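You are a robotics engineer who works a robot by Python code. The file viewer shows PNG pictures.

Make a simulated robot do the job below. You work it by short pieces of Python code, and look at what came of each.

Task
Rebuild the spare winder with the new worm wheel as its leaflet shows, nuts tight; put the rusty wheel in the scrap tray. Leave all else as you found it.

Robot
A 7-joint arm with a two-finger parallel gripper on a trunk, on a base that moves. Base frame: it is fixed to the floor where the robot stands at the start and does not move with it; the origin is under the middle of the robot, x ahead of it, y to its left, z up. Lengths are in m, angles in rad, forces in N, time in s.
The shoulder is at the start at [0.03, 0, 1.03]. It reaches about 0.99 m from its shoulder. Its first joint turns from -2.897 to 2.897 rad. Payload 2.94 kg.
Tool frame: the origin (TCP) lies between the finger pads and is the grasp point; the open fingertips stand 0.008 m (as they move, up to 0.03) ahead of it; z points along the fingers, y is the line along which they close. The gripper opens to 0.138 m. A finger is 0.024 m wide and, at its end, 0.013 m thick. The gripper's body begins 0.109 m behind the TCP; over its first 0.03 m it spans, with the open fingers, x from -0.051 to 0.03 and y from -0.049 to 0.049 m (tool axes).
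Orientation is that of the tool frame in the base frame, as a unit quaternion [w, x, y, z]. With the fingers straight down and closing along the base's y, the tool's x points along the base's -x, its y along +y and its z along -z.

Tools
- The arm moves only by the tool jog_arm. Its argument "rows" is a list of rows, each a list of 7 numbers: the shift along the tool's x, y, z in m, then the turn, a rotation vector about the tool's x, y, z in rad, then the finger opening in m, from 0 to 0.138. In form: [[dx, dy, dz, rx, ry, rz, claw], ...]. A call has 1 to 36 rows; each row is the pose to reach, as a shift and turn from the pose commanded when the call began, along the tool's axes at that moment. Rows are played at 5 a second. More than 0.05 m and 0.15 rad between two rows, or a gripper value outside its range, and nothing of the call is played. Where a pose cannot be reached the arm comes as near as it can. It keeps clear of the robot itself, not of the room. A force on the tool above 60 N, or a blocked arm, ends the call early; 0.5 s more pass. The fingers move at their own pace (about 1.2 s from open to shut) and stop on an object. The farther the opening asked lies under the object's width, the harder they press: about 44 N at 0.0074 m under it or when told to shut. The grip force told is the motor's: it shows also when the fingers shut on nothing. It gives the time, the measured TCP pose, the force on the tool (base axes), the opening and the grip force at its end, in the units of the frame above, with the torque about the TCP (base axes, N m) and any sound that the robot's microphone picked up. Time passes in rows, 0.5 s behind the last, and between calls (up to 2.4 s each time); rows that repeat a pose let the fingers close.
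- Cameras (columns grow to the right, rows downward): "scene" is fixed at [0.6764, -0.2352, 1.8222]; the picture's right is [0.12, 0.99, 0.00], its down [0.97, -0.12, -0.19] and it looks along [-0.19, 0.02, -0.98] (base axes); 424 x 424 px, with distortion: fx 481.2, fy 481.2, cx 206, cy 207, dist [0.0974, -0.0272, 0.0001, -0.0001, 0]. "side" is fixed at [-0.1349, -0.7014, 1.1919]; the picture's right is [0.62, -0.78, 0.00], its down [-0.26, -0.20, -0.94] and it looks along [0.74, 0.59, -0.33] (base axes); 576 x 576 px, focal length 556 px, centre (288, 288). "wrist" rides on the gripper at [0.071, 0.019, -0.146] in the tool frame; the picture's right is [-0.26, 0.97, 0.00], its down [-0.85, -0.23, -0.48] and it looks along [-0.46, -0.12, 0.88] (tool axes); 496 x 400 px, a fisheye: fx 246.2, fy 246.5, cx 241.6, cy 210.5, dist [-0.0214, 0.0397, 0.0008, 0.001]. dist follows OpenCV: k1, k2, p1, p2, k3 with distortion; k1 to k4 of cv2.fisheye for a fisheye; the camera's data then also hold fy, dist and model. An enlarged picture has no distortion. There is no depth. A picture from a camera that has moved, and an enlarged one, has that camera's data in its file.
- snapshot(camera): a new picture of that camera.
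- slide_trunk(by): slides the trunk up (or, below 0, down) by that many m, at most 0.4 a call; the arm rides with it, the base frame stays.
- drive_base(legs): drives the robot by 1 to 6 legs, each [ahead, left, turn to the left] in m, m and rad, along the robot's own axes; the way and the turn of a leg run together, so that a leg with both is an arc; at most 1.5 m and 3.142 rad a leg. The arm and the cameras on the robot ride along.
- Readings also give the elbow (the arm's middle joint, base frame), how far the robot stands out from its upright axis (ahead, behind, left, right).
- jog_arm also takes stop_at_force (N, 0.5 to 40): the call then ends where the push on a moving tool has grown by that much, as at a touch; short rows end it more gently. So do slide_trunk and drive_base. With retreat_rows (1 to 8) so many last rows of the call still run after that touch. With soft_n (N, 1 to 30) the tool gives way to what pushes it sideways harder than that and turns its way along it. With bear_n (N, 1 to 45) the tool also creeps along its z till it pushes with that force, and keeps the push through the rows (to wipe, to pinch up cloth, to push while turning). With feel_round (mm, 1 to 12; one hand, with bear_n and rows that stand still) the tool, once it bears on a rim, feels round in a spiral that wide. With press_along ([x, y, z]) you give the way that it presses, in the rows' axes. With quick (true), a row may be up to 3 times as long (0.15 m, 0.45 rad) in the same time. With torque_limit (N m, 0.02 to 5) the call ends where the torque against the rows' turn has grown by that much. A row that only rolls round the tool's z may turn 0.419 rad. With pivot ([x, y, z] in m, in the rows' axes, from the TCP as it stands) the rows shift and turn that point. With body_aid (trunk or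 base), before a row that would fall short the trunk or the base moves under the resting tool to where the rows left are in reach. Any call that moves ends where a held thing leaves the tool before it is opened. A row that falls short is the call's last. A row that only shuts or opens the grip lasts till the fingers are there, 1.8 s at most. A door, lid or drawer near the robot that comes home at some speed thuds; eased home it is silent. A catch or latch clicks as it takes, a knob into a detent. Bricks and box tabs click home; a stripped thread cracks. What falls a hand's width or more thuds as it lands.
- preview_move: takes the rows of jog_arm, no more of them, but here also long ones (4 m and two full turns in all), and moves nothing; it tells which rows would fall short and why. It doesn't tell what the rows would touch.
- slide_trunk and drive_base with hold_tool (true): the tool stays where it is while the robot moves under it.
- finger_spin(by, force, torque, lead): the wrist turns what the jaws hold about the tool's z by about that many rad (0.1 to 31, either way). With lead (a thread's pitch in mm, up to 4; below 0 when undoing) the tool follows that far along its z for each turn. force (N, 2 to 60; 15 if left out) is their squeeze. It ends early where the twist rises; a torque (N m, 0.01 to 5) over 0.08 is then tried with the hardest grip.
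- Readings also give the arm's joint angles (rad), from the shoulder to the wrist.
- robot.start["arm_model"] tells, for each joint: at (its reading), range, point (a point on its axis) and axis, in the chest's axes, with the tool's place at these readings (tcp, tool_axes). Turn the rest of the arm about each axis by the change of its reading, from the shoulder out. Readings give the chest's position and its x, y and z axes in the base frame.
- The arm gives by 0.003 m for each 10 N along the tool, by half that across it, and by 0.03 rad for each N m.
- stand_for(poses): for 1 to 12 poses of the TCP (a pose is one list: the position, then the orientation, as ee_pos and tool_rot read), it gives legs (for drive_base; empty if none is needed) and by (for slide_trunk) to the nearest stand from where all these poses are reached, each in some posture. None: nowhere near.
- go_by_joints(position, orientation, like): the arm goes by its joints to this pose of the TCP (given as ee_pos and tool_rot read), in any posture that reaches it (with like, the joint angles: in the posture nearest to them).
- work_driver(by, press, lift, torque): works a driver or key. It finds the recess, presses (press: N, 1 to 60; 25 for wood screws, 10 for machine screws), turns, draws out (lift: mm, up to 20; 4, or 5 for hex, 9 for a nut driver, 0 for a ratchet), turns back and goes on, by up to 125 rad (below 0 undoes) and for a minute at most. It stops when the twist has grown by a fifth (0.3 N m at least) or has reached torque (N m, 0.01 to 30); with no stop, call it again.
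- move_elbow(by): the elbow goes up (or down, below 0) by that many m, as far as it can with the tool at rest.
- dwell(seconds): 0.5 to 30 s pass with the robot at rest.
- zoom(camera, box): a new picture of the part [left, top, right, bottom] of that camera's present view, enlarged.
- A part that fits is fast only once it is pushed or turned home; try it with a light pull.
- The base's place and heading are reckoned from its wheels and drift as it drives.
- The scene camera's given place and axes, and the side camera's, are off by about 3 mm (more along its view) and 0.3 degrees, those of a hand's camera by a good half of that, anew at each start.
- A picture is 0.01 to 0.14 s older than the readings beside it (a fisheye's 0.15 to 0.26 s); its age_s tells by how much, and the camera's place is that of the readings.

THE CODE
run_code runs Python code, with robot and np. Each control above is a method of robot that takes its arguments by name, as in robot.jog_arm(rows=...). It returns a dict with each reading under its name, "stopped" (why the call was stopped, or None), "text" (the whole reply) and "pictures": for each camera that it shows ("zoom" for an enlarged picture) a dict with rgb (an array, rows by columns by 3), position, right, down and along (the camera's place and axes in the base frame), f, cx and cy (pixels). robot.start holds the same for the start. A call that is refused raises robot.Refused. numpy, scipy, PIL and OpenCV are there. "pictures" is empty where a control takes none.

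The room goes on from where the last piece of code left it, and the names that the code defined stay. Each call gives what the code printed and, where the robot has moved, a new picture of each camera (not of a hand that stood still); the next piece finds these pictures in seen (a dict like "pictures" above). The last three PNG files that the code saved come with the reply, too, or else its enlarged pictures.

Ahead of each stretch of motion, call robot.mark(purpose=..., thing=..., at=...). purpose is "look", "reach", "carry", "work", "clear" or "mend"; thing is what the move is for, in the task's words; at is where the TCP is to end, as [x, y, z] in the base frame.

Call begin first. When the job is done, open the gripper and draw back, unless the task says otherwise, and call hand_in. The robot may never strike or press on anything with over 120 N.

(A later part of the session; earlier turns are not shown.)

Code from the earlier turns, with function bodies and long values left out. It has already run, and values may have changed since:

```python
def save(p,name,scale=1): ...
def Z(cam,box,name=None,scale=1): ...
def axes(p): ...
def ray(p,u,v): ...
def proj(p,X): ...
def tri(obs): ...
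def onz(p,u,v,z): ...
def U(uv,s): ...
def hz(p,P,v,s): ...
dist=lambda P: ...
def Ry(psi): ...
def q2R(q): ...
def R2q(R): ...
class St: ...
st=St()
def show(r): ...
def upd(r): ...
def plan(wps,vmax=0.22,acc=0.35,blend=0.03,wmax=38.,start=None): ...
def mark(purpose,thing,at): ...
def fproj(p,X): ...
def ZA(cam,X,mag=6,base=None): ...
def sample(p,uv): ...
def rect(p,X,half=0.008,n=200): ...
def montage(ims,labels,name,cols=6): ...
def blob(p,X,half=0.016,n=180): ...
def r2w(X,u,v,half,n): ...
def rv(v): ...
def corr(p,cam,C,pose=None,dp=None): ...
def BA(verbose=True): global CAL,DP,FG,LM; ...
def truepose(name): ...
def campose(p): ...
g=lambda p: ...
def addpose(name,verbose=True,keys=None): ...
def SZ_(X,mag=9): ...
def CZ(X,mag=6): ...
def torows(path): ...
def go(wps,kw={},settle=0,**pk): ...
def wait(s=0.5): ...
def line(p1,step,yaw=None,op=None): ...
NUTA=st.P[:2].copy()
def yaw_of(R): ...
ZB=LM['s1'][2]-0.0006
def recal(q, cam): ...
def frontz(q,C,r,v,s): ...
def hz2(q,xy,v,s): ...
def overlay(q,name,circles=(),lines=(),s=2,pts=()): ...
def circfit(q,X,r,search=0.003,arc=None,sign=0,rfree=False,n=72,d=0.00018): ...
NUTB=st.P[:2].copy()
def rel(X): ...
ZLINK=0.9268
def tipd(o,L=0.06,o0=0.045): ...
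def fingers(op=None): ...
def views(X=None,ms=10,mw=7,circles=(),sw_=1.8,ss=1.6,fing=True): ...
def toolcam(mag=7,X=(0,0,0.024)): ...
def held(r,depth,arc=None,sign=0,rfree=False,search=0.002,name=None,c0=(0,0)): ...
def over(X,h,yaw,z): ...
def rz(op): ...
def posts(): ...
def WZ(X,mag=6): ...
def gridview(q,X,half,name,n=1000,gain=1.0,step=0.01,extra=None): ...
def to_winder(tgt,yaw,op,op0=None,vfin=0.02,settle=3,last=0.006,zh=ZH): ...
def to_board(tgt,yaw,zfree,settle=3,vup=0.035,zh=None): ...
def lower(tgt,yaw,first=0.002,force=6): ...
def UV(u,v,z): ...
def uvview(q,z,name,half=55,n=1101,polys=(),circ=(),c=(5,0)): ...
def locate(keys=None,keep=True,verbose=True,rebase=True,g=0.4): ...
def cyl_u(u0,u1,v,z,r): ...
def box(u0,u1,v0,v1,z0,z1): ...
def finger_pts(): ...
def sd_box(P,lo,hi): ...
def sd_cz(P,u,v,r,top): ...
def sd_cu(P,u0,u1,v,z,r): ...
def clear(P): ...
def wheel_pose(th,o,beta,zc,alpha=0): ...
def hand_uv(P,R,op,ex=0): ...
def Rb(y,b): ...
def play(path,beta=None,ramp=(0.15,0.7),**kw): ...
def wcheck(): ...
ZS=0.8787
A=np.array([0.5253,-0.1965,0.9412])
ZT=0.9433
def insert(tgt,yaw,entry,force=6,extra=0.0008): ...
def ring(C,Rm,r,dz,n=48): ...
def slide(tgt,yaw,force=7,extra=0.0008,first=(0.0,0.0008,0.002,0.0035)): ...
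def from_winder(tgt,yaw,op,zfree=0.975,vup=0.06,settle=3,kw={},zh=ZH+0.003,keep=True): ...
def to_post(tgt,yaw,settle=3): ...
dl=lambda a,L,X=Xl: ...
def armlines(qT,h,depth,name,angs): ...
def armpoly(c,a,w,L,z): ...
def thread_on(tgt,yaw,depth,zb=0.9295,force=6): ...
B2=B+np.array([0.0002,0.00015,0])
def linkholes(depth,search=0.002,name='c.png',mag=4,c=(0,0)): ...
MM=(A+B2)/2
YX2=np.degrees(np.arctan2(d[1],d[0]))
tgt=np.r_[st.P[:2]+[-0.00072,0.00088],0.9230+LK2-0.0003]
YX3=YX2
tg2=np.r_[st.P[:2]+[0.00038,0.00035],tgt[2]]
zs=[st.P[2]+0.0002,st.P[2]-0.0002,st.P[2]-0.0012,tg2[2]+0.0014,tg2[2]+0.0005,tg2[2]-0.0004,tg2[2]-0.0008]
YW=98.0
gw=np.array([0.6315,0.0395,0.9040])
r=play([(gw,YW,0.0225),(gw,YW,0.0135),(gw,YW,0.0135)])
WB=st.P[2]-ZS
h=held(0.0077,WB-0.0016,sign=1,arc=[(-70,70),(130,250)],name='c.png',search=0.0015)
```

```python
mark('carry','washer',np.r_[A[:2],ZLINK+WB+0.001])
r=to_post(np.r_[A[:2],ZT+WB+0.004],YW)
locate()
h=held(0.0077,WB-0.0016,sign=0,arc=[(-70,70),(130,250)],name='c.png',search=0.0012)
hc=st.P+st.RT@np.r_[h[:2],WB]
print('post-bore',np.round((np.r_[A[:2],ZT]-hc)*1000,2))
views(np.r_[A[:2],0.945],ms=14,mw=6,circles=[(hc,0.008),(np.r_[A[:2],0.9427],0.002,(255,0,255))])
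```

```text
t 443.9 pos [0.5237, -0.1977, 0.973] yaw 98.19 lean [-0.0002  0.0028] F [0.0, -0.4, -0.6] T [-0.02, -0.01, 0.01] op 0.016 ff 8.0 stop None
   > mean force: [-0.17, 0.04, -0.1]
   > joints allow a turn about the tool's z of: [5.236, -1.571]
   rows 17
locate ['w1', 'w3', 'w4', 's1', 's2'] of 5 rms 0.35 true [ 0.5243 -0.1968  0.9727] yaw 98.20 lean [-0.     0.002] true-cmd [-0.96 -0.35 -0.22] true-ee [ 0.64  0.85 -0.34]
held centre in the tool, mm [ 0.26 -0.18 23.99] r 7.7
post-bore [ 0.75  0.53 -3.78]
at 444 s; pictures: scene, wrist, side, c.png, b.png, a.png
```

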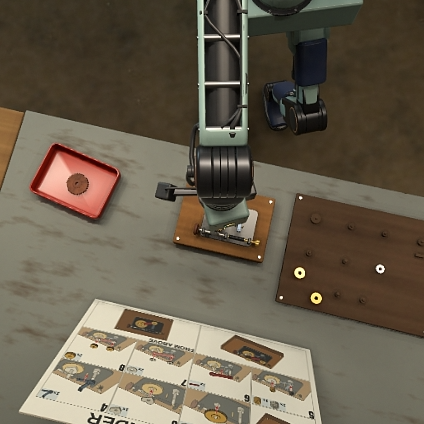

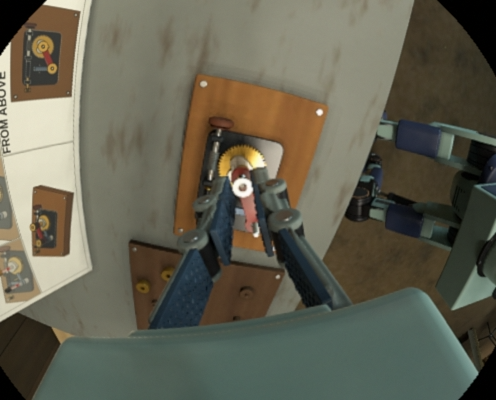

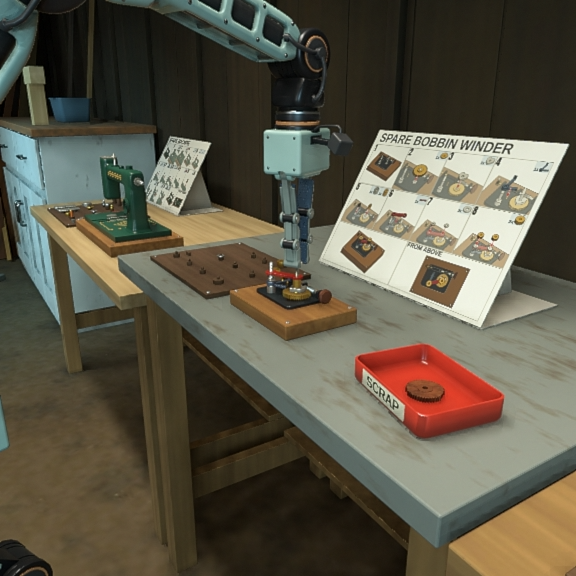

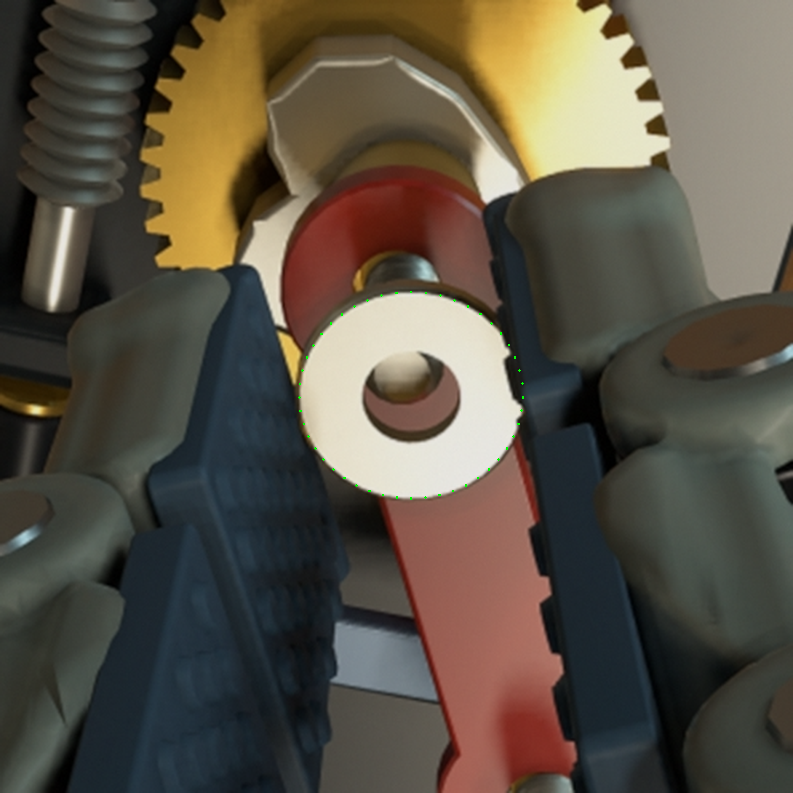

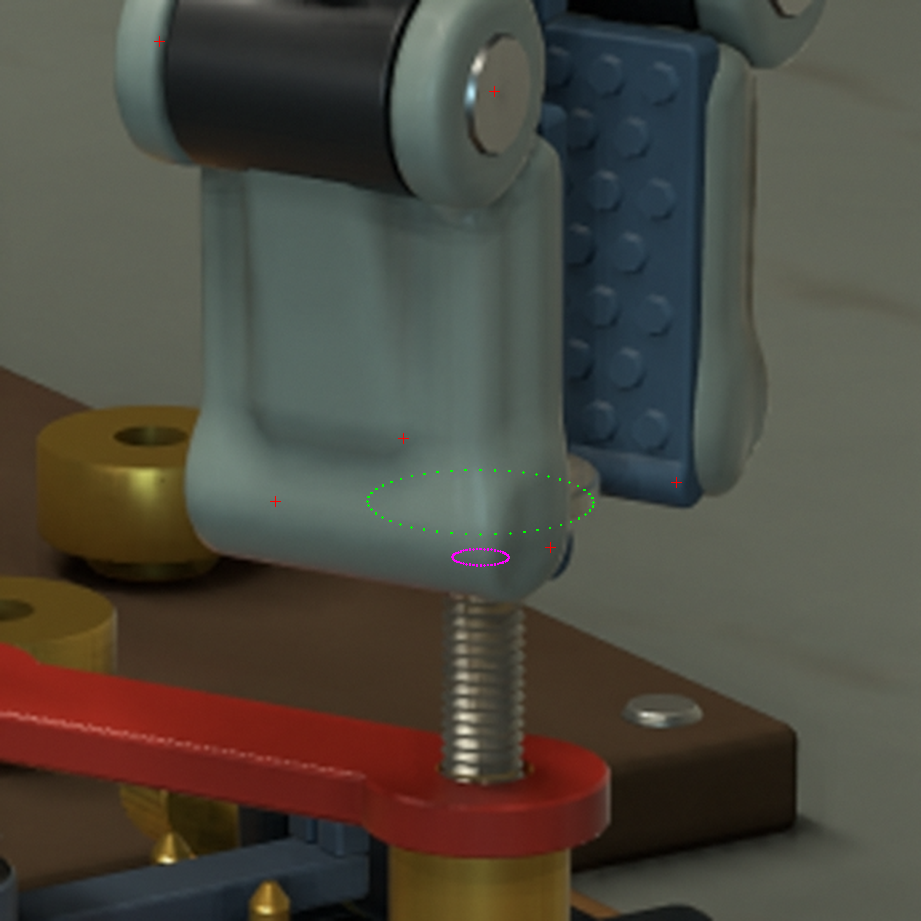

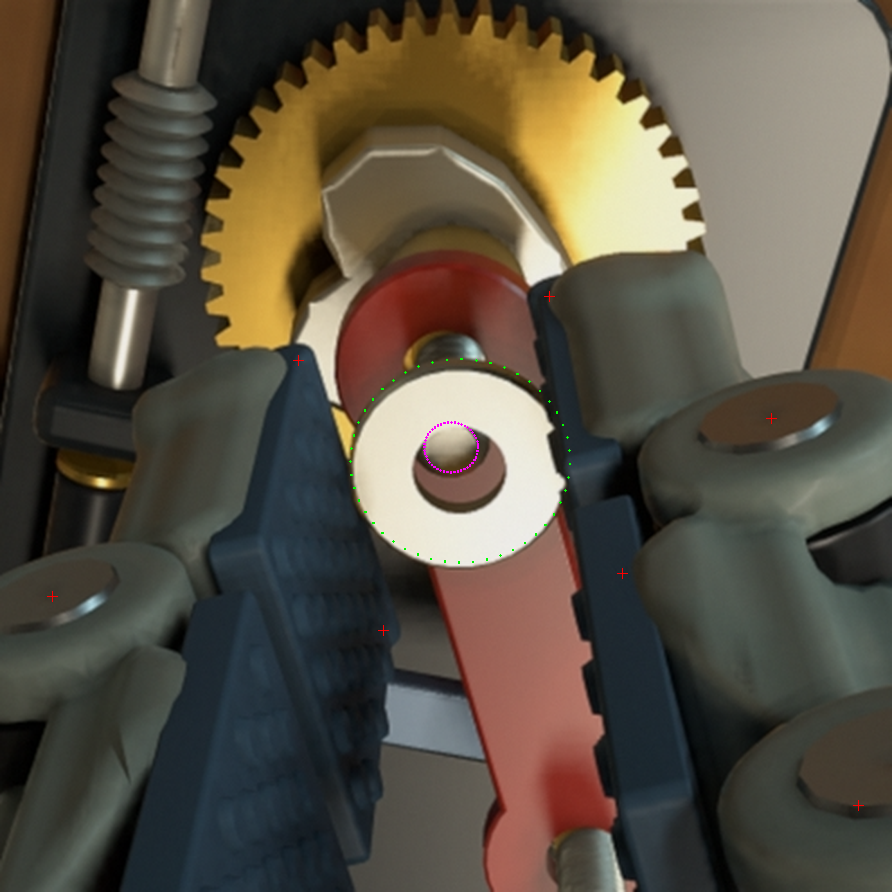

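```python
def washer_down(X,h,yaw,WB,zend):
    tgt=over(X,np.r_[h[:2],0],yaw,zend);z0=st.cp[2];zs=[z0-0.0002,z0-0.001];z=zs[-1]
    while z>ZT+WB-0.0035: z-=0.0015;zs.append(z)
    n=max(1,int(np.ceil((z-zend-0.001)/0.0038)));zs+=list(np.linspace(z,zend+0.001,n+1)[1:])+[zend]
    mark('carry','washer',tgt)
    r=play([(np.r_[tgt[:2],z],yaw,st.op) for z in zs],stop_at_force=3)
    if r['stopped']: st.cp=np.r_[tgt[:2],st.p[2]-0.0006]
    return tgt,r
tgt,r=washer_down(A,h,YW,WB,0.9532)
locate(rebase=False,keep=False)
print('tgt-true',np.round((tgt-st.P)*1000,2))
views(np.r_[A[:2],0.932],ms=14,mw=6)
```

```text
t 446.4 pos [0.5257, -0.1958, 0.9539] yaw 98.28 lean [-0.0002  0.0028] F [0.1, 0.5, 0.0] T [0.01, 0.0, 0.01] op 0.016 ff 7.9 stop None
   > joints allow a turn about the tool's z of: [5.236, -1.571]
   rows 11
locate ['w1', 'w3', 's1', 's2'] of 4 rms 0.25 true [ 0.5258 -0.196   0.9549] yaw 98.22 lean [0.0005 0.0032] true-cmd [0.73 0.28 1.67] true-ee [ 0.12 -0.19  0.97]
tgt-true [-0.73 -0.28 -1.67]
at 446 s; pictures: scene, wrist, side, b.png, a.png
```

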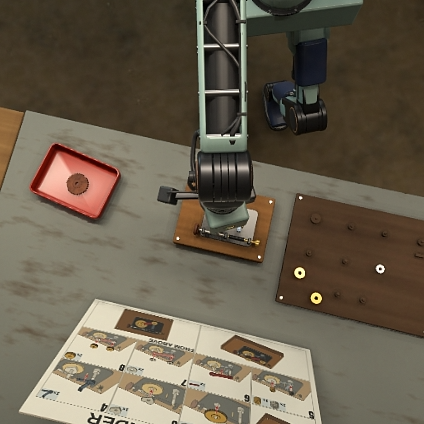

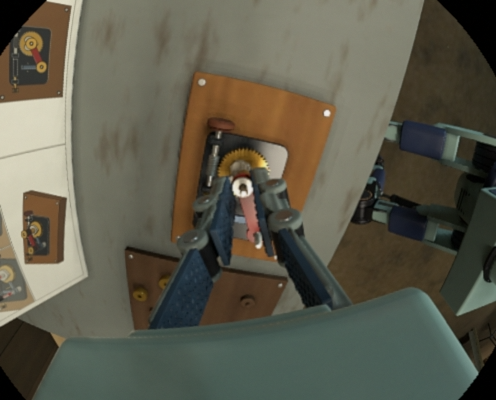

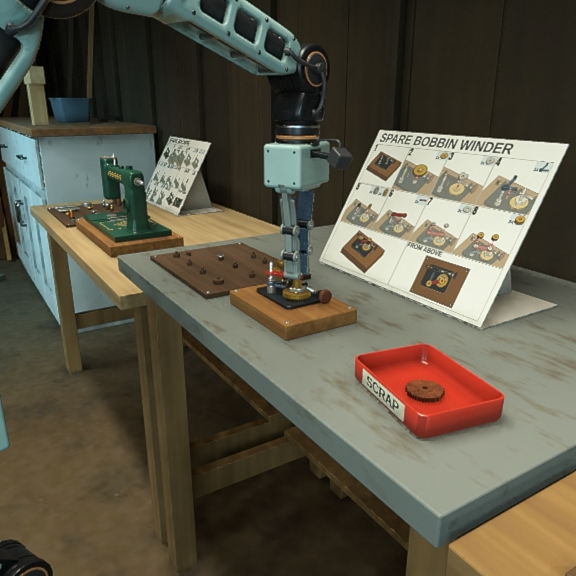

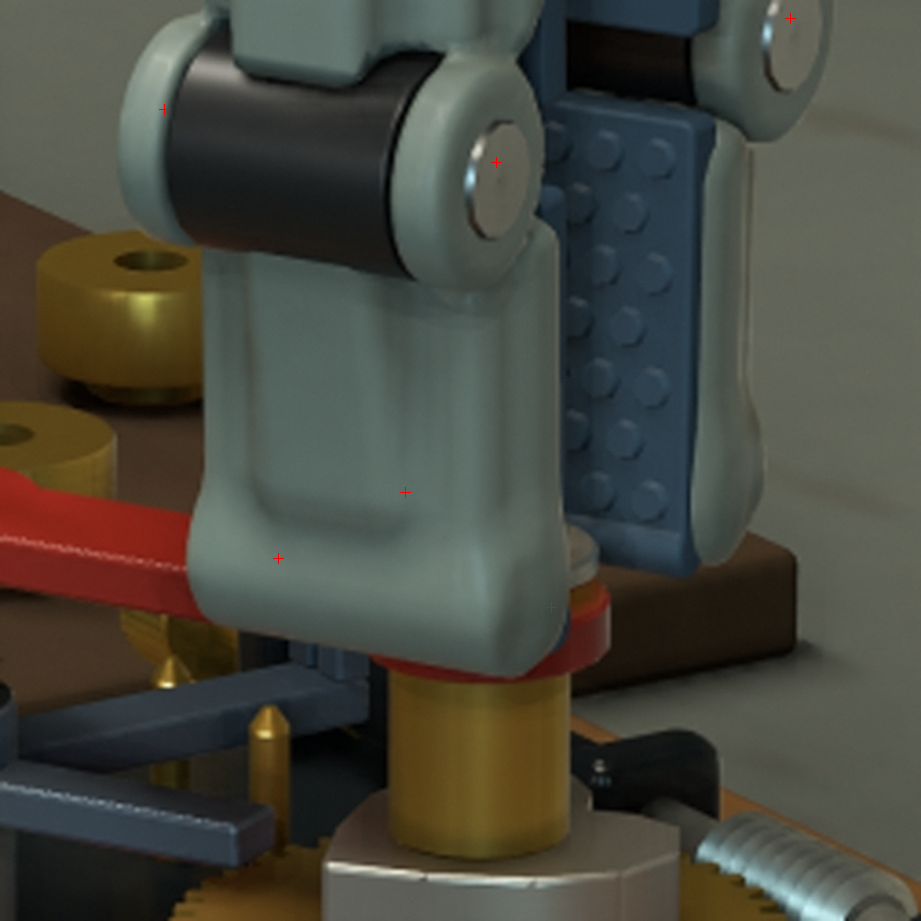

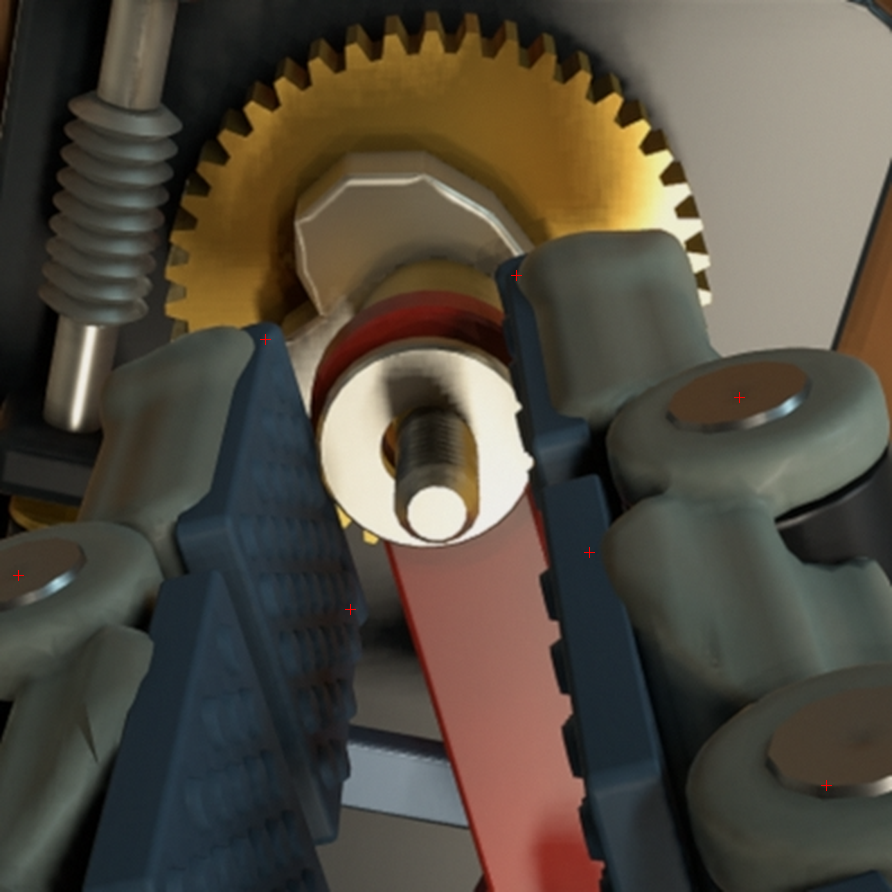

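```python
mark('clear','washer',st.cp+[0,0,0.03])
play([(st.cp+[-0.0003,0,0.0],YW,0.022)])
gw=np.array([0.6537,0.1010,0.9040])
mark('reach','second washer',gw)
r=from_winder(gw+[0,0,0.0012],YW,0.0225)
locate()
h=held(0.0078,st.P[2]-(ZS+0.0016),sign=1,name='c.png',search=0.002)
wc=st.P+st.RT@h;print('washer in base',wc)
q=SZ_(np.r_[MM[:2],0.922],10);overlay(q,'b.png',[(np.r_[A[:2],0.9284],0.008)],s=1.6)
```

```text
t 447.0 pos [0.5258, -0.1957, 0.9538] yaw 97.87 lean [-0.0002  0.0028] F [0.2, 0.4, 0.7] T [0.0, 0.01, -0.01] op 0.0217 ff 0.1 stop None
   > joints allow a turn about the tool's z of: [5.236, -1.571]
   rows 1
t 450.7 pos [0.6543, 0.1023, 0.9062] yaw 97.87 lean [-0.0002  0.0028] F [0.1, 0.2, -0.3] T [0.04, -0.01, 0.0] op 0.0217 ff 0.1 stop None
   > mean force: [0.05, -0.27, -0.04]
   > joints allow a turn about the tool's z of: [4.712, -1.92]
   rows 18
locate ['s1', 's3'] of 2 rms 0.07 true [0.6552 0.1017 0.9056] yaw 97.69 lean [0.0015 0.0031] true-cmd [1.48 0.72 0.4 ] true-ee [ 0.88 -0.58 -0.6 ]
held centre in the tool, mm [ 0.53  1.8  25.3 ] r 7.8
washer in base [0.6535 0.101  0.8803]
at 451 s; pictures: scene, wrist, side, c.png, b.png
```

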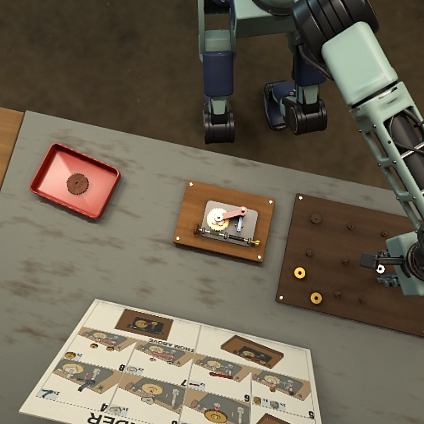

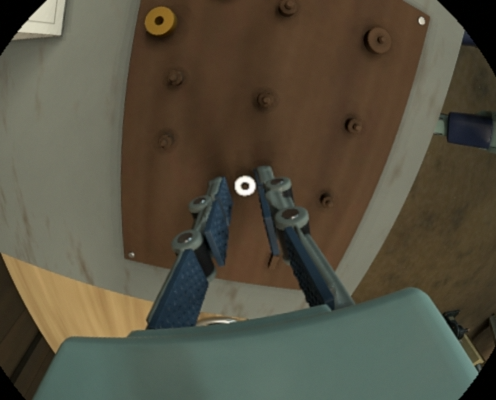

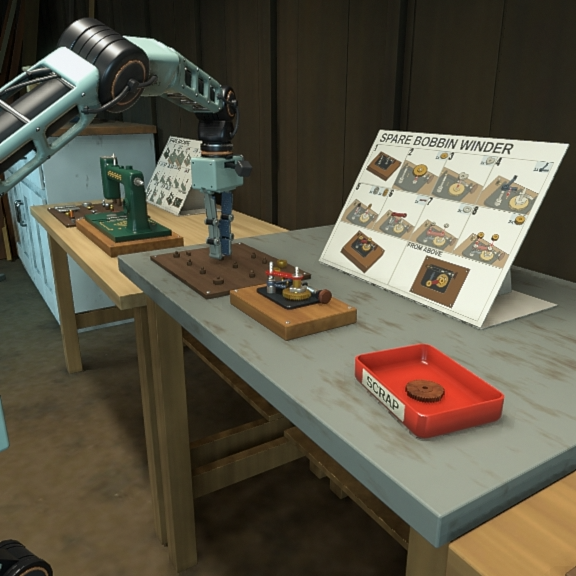

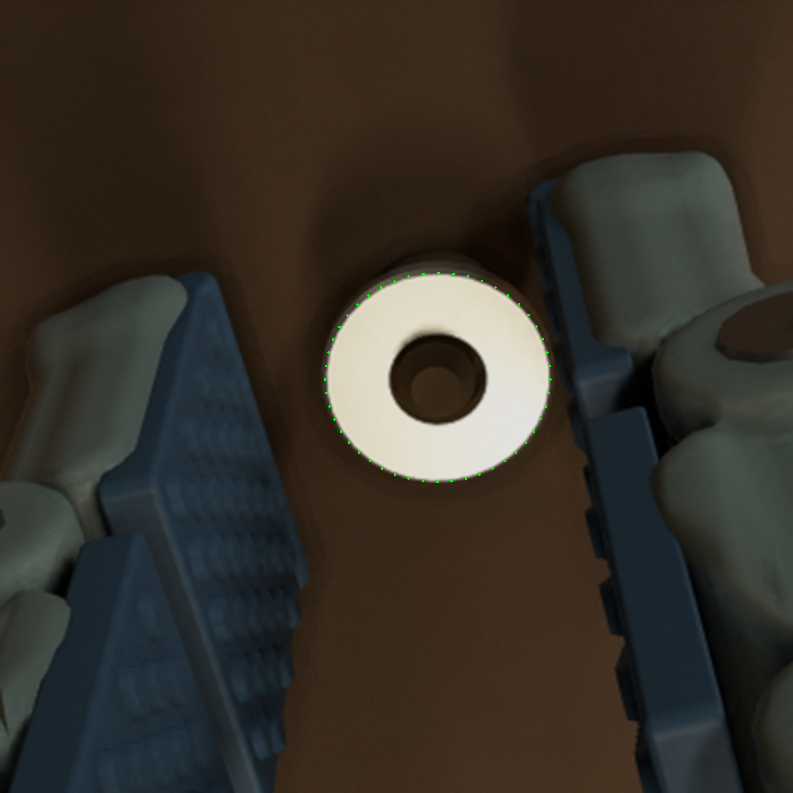

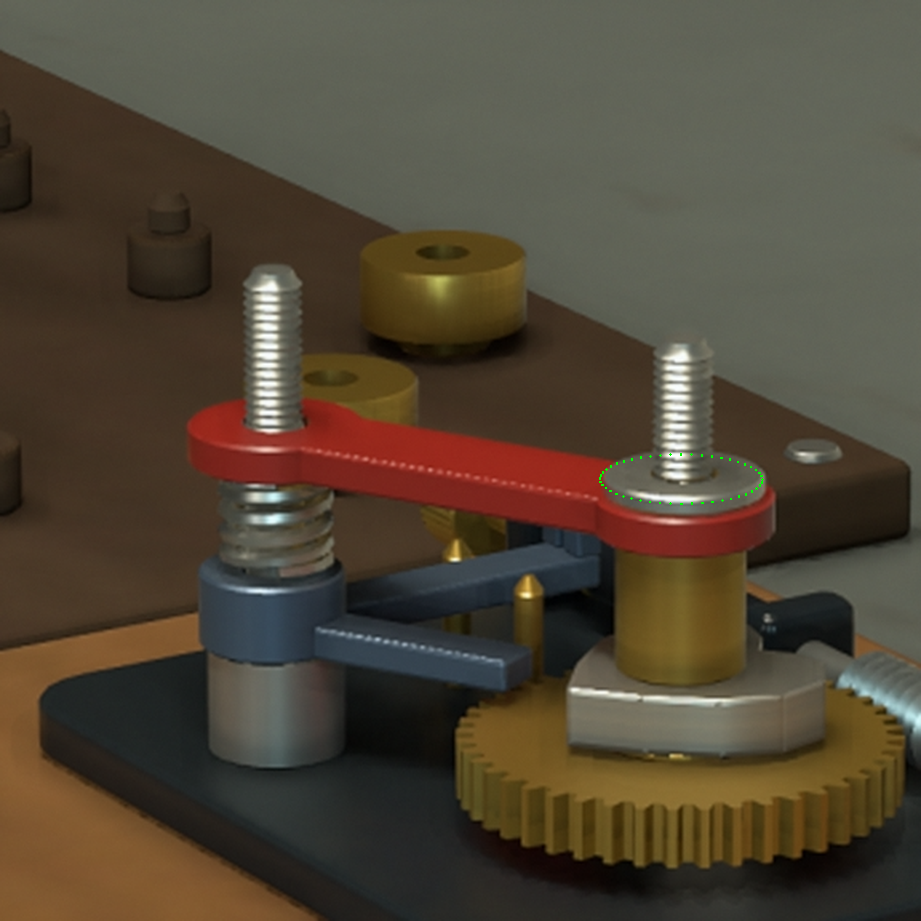

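```python
gw=np.array([0.6535,0.1010,0.9040])
mark('reach','second washer',gw)
r=play([(gw+[0,0,0.0003],YW,0.0225),(gw,YW,0.0225),(gw,YW,0.0135),(gw,YW,0.0135)])
locate(rebase=False,keep=False)
WB=st.P[2]-ZS;print(WB)
h=held(0.0077,WB-0.0016,sign=1,arc=[(-70,70),(130,250)],name='c.png',search=0.0015)
assert 0.0152<r['opening']<0.0168 and r['finger_force']>5 and abs(WB-0.0255)<0.0007
mark('carry','second washer',np.r_[B2[:2],ZLINK+WB+0.001])
r=to_post(np.r_[B2[:2],ZT+WB+0.004],YW)
locate()
h=held(0.0077,WB-0.0016,sign=0,arc=[(-70,70),(130,250)],name='c.png',search=0.0012)
hc=st.P+st.RT@np.r_[h[:2],WB]
print('post-bore',np.round((np.r_[B2[:2],ZT]-hc)*1000,2))
views(np.r_[B2[:2],0.945],ms=14,mw=6,circles=[(hc,0.008),(np.r_[B2[:2],0.9427],0.002,(255,0,255))])
```

```text
t 451.9 pos [0.6529, 0.1012, 0.9046] yaw 98.28 lean [-0.0002  0.0028] F [0.9, -0.1, 0.7] T [-0.01, 0.0, 0.0] op 0.0162 ff 8.8 stop None
   > joints allow a turn about the tool's z of: [4.712, -1.92]
   rows 4
locate ['s1', 's3'] of 2 rms 0.05 true [0.653  0.1008 0.9036] yaw 98.22 lean [0.0016 0.0008] true-cmd [-0.51 -0.17 -0.43] true-ee [ 0.09 -0.37 -1.03]
0.024865005726194878
held centre in the tool, mm [-0.15 -0.17 23.27] r 7.7
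t 455.4 pos [0.5193, -0.1502, 0.973] yaw 98.35 lean [ 0.0019 -0.0069] F [-0.6, 1.0, -0.2] T [-0.02, 0.02, 0.03] op 0.0162 ff 8.4 stop None
   > mean force: [0.02, -0.44, 0.26]
   > joints allow a turn about the tool's z of: [5.061, -1.745]
   rows 17
locate ['w1', 'w3', 'w4', 's2'] of 4 rms 0.11 true [ 0.5185 -0.1511  0.972 ] yaw 98.25 lean [-0.0011 -0.0032] true-cmd [-0.33 -1.54 -0.15] true-ee [-0.83 -0.89 -0.99]
held centre in the tool, mm [-0.14 -0.22 23.27] r 7.7
post-bore [ 0.16  1.45 -3.85]
at 455 s; pictures: scene, wrist, side, c.png, b.png, a.png
```

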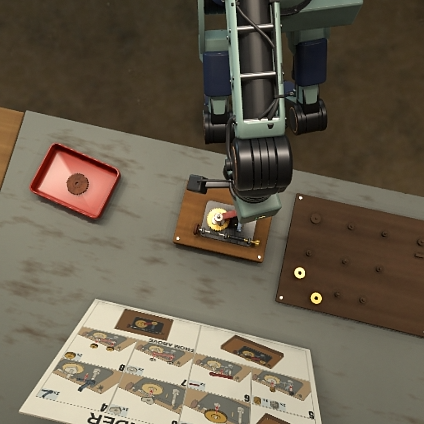

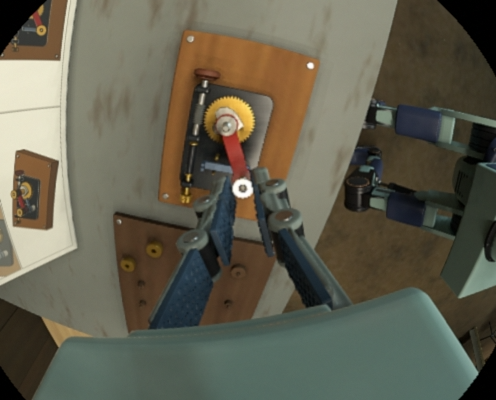

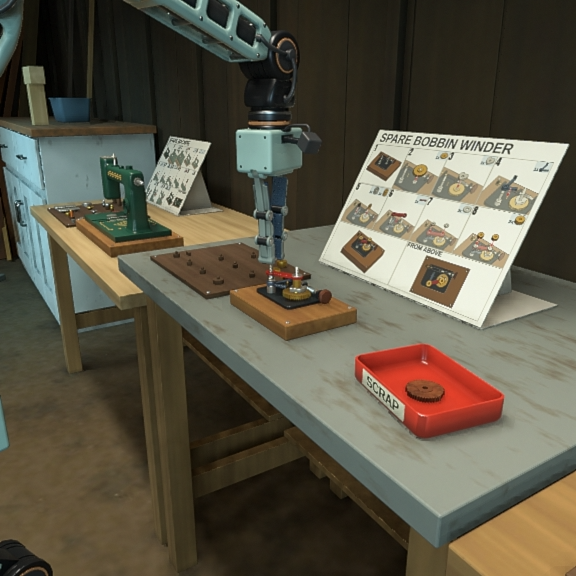

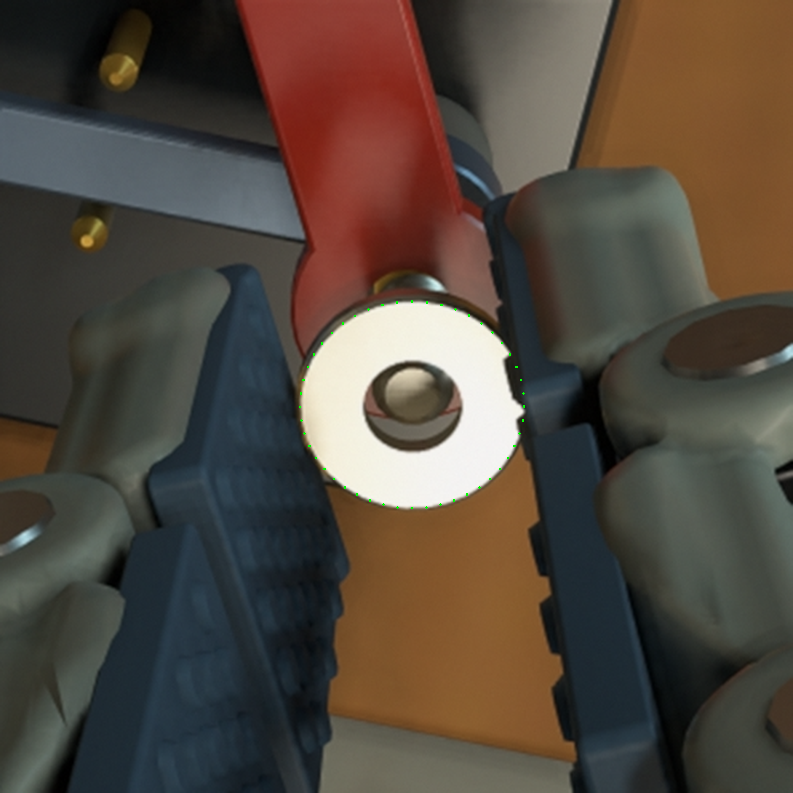

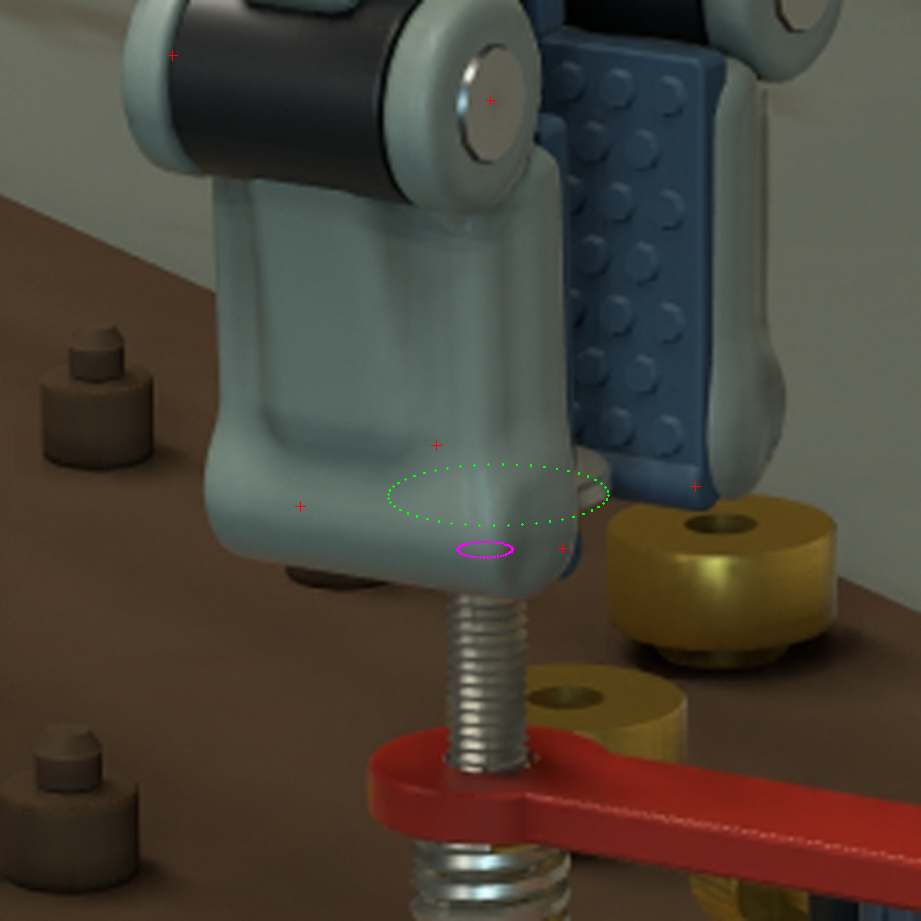

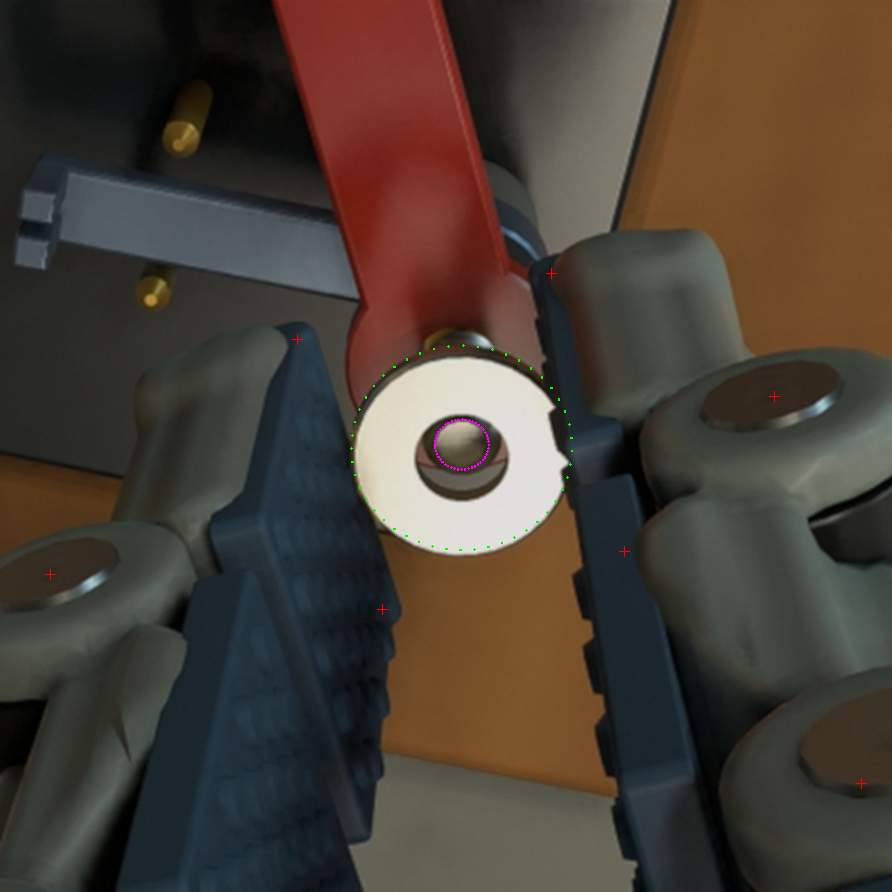

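```python
tgt,r=washer_down(B2+[0,-0.0003,0],h,YW,WB,0.9529)
locate(rebase=False,keep=False)
print('tgt-true',np.round((tgt-st.P)*1000,2))
views(np.r_[B2[:2],0.932],ms=14,mw=6)
NU=[]
for X in(NUTA,NUTB):
    X=np.r_[X[:2],ZB+0.0125];q=CZ(X,10);c,r_,s_=circfit(q,X,0.0033,0.003,sign=-1,rfree=True);c2,r2,s2=circfit(q,c,0.0105,0.001,sign=1,rfree=True);print(c,r_,s_,c2,r2);NU.append(c)
q=SZ_((NU[0]+NU[1])/2,14);overlay(q,'c.png',[(c,0.0107) for c in NU]+[(c*[1,1,0]+[0,0,ZB],0.006) for c in NU],s=1.6)
```

```text
t 458.0 pos [0.5191, -0.1499, 0.9542] yaw 98.35 lean [ 0.0019 -0.0069] F [0.2, -0.6, 0.0] T [0.01, -0.02, 0.02] op 0.0162 ff 8.5 stop None
   > joints allow a turn about the tool's z of: [5.76, -1.745]
   rows 11
locate ['w1', 'w3', 'w4', 's1', 's2'] of 5 rms 0.28 true [ 0.5186 -0.1496  0.954 ] yaw 98.23 lean [-0.0002 -0.0057] true-cmd [-0.    0.37  1.08] true-ee [-0.5   0.26 -0.22]
tgt-true [ 0.   -0.37 -1.08]
[ 0.6444 -0.0527  0.8832] 0.0034 11.80816425308183 [ 0.6444 -0.0527  0.8832] 0.0102
[ 0.6947 -0.0294  0.8832] 0.00335 11.457195172533666 [ 0.6947 -0.0295  0.8832] 0.0102
at 458 s; pictures: scene, wrist, side, b.png, a.png, c.png
```

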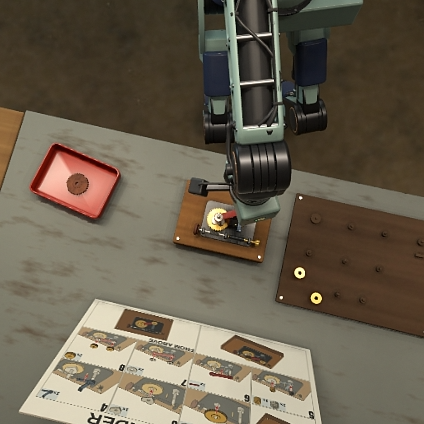

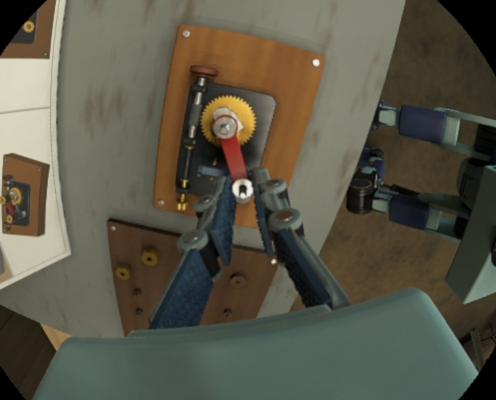

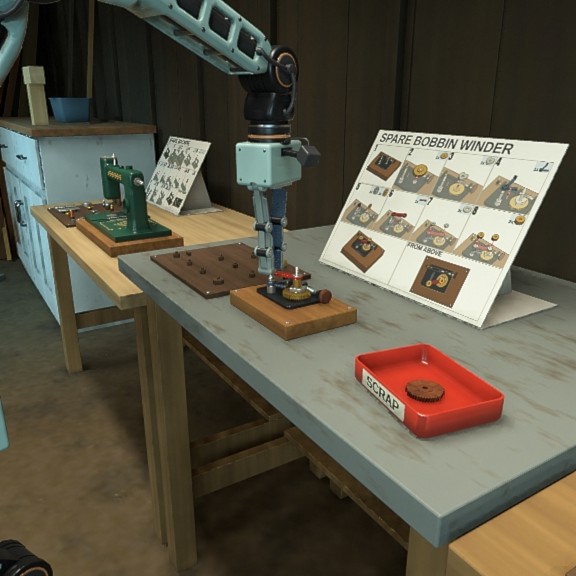

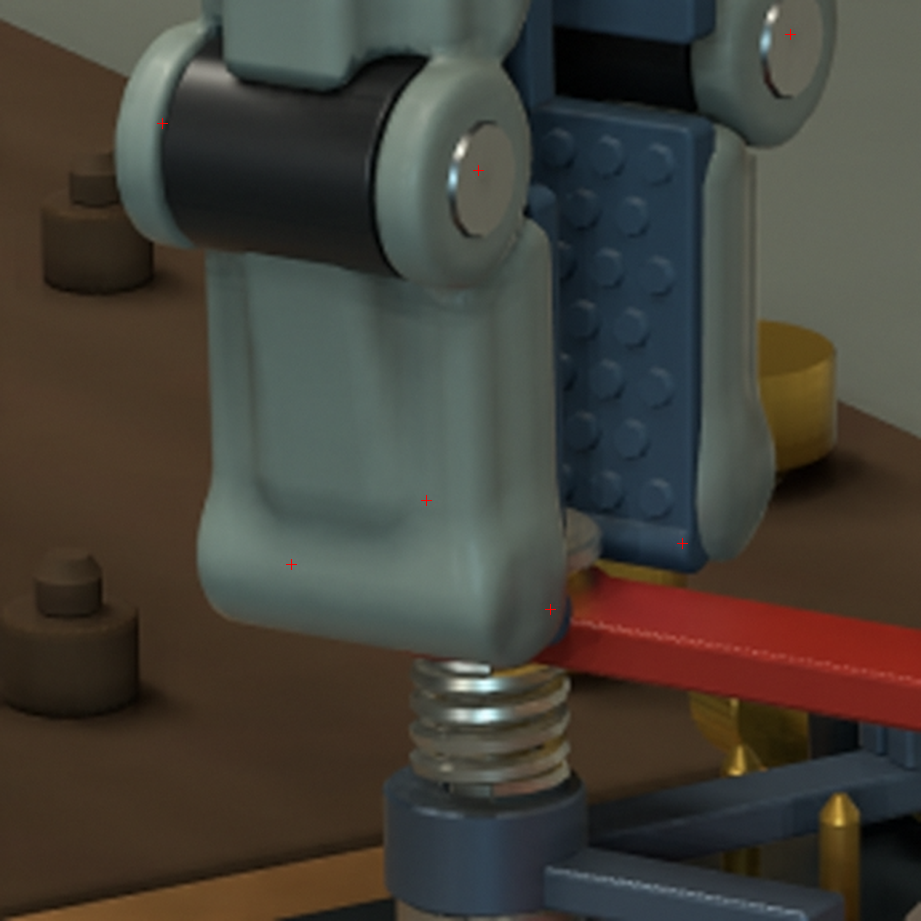

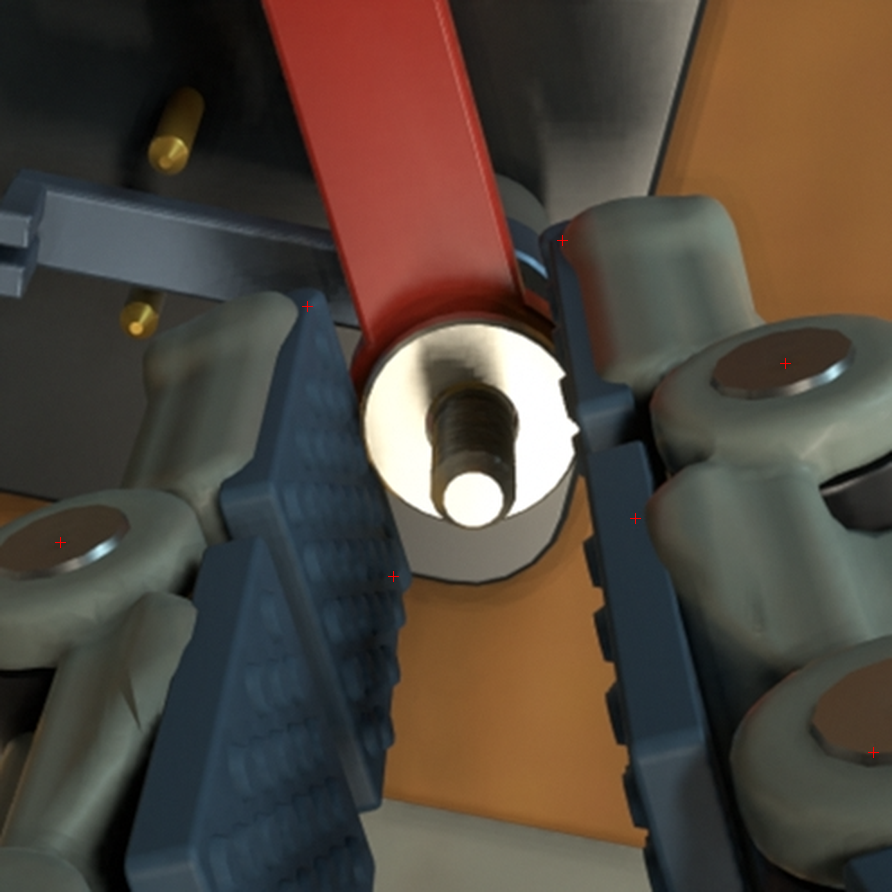

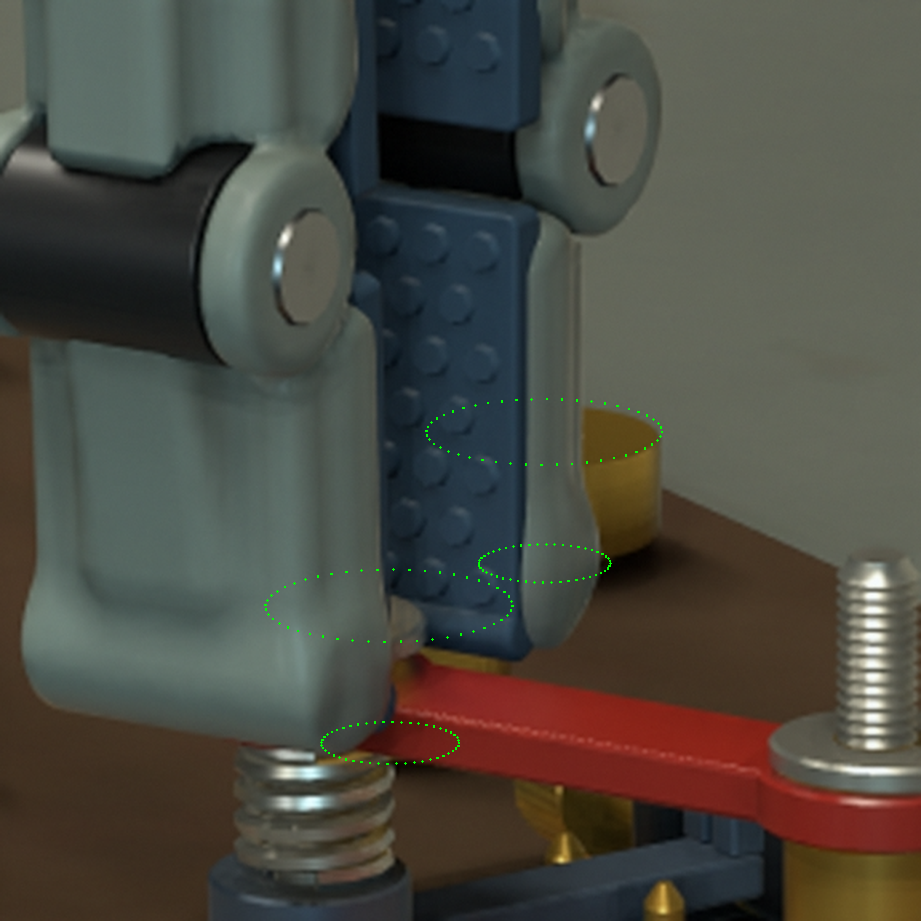

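```python
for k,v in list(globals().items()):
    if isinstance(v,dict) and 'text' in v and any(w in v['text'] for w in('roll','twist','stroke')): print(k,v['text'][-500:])
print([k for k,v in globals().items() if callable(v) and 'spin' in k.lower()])
mark('clear','second washer',st.cp+[0,0,0.03])
play([(st.cp,YW,0.022)])
YN=98.
gn=np.array([0.6444,-0.0528,0.9018])
mark('reach','first nut',gn)
r=from_winder(gn+[0,0,0.0015],YN,0.031)
locate()
h=held(0.00335,st.P[2]-0.8829,sign=-1,name='c.png',search=0.0025)
nc=st.P+st.RT@h;print('nut in base',nc)
views(np.r_[gn[:2],0.88],ms=12,mw=6,circles=[(nc,0.0105)])
q=SZ_(np.r_[MM[:2],0.922],10);overlay(q,'a.png',[(np.r_[P_[:2],0.9284],0.008) for P_ in(A,B2)],s=1.6)
```

```text
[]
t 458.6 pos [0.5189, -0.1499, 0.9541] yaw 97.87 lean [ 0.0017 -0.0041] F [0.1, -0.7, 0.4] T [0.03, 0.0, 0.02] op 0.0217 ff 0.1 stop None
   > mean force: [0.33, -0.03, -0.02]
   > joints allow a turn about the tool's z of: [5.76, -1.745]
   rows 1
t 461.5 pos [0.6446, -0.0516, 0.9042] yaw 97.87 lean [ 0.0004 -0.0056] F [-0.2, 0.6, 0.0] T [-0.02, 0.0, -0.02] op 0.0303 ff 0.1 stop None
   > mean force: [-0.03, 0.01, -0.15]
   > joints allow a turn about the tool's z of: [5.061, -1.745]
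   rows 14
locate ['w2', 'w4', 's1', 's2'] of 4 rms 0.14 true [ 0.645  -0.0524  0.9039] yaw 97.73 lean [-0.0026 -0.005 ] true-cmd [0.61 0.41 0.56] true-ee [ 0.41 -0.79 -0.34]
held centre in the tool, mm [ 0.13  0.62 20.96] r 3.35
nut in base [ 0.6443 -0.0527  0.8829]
at 462 s; pictures: scene, wrist, side, c.png, b.png, a.png
```

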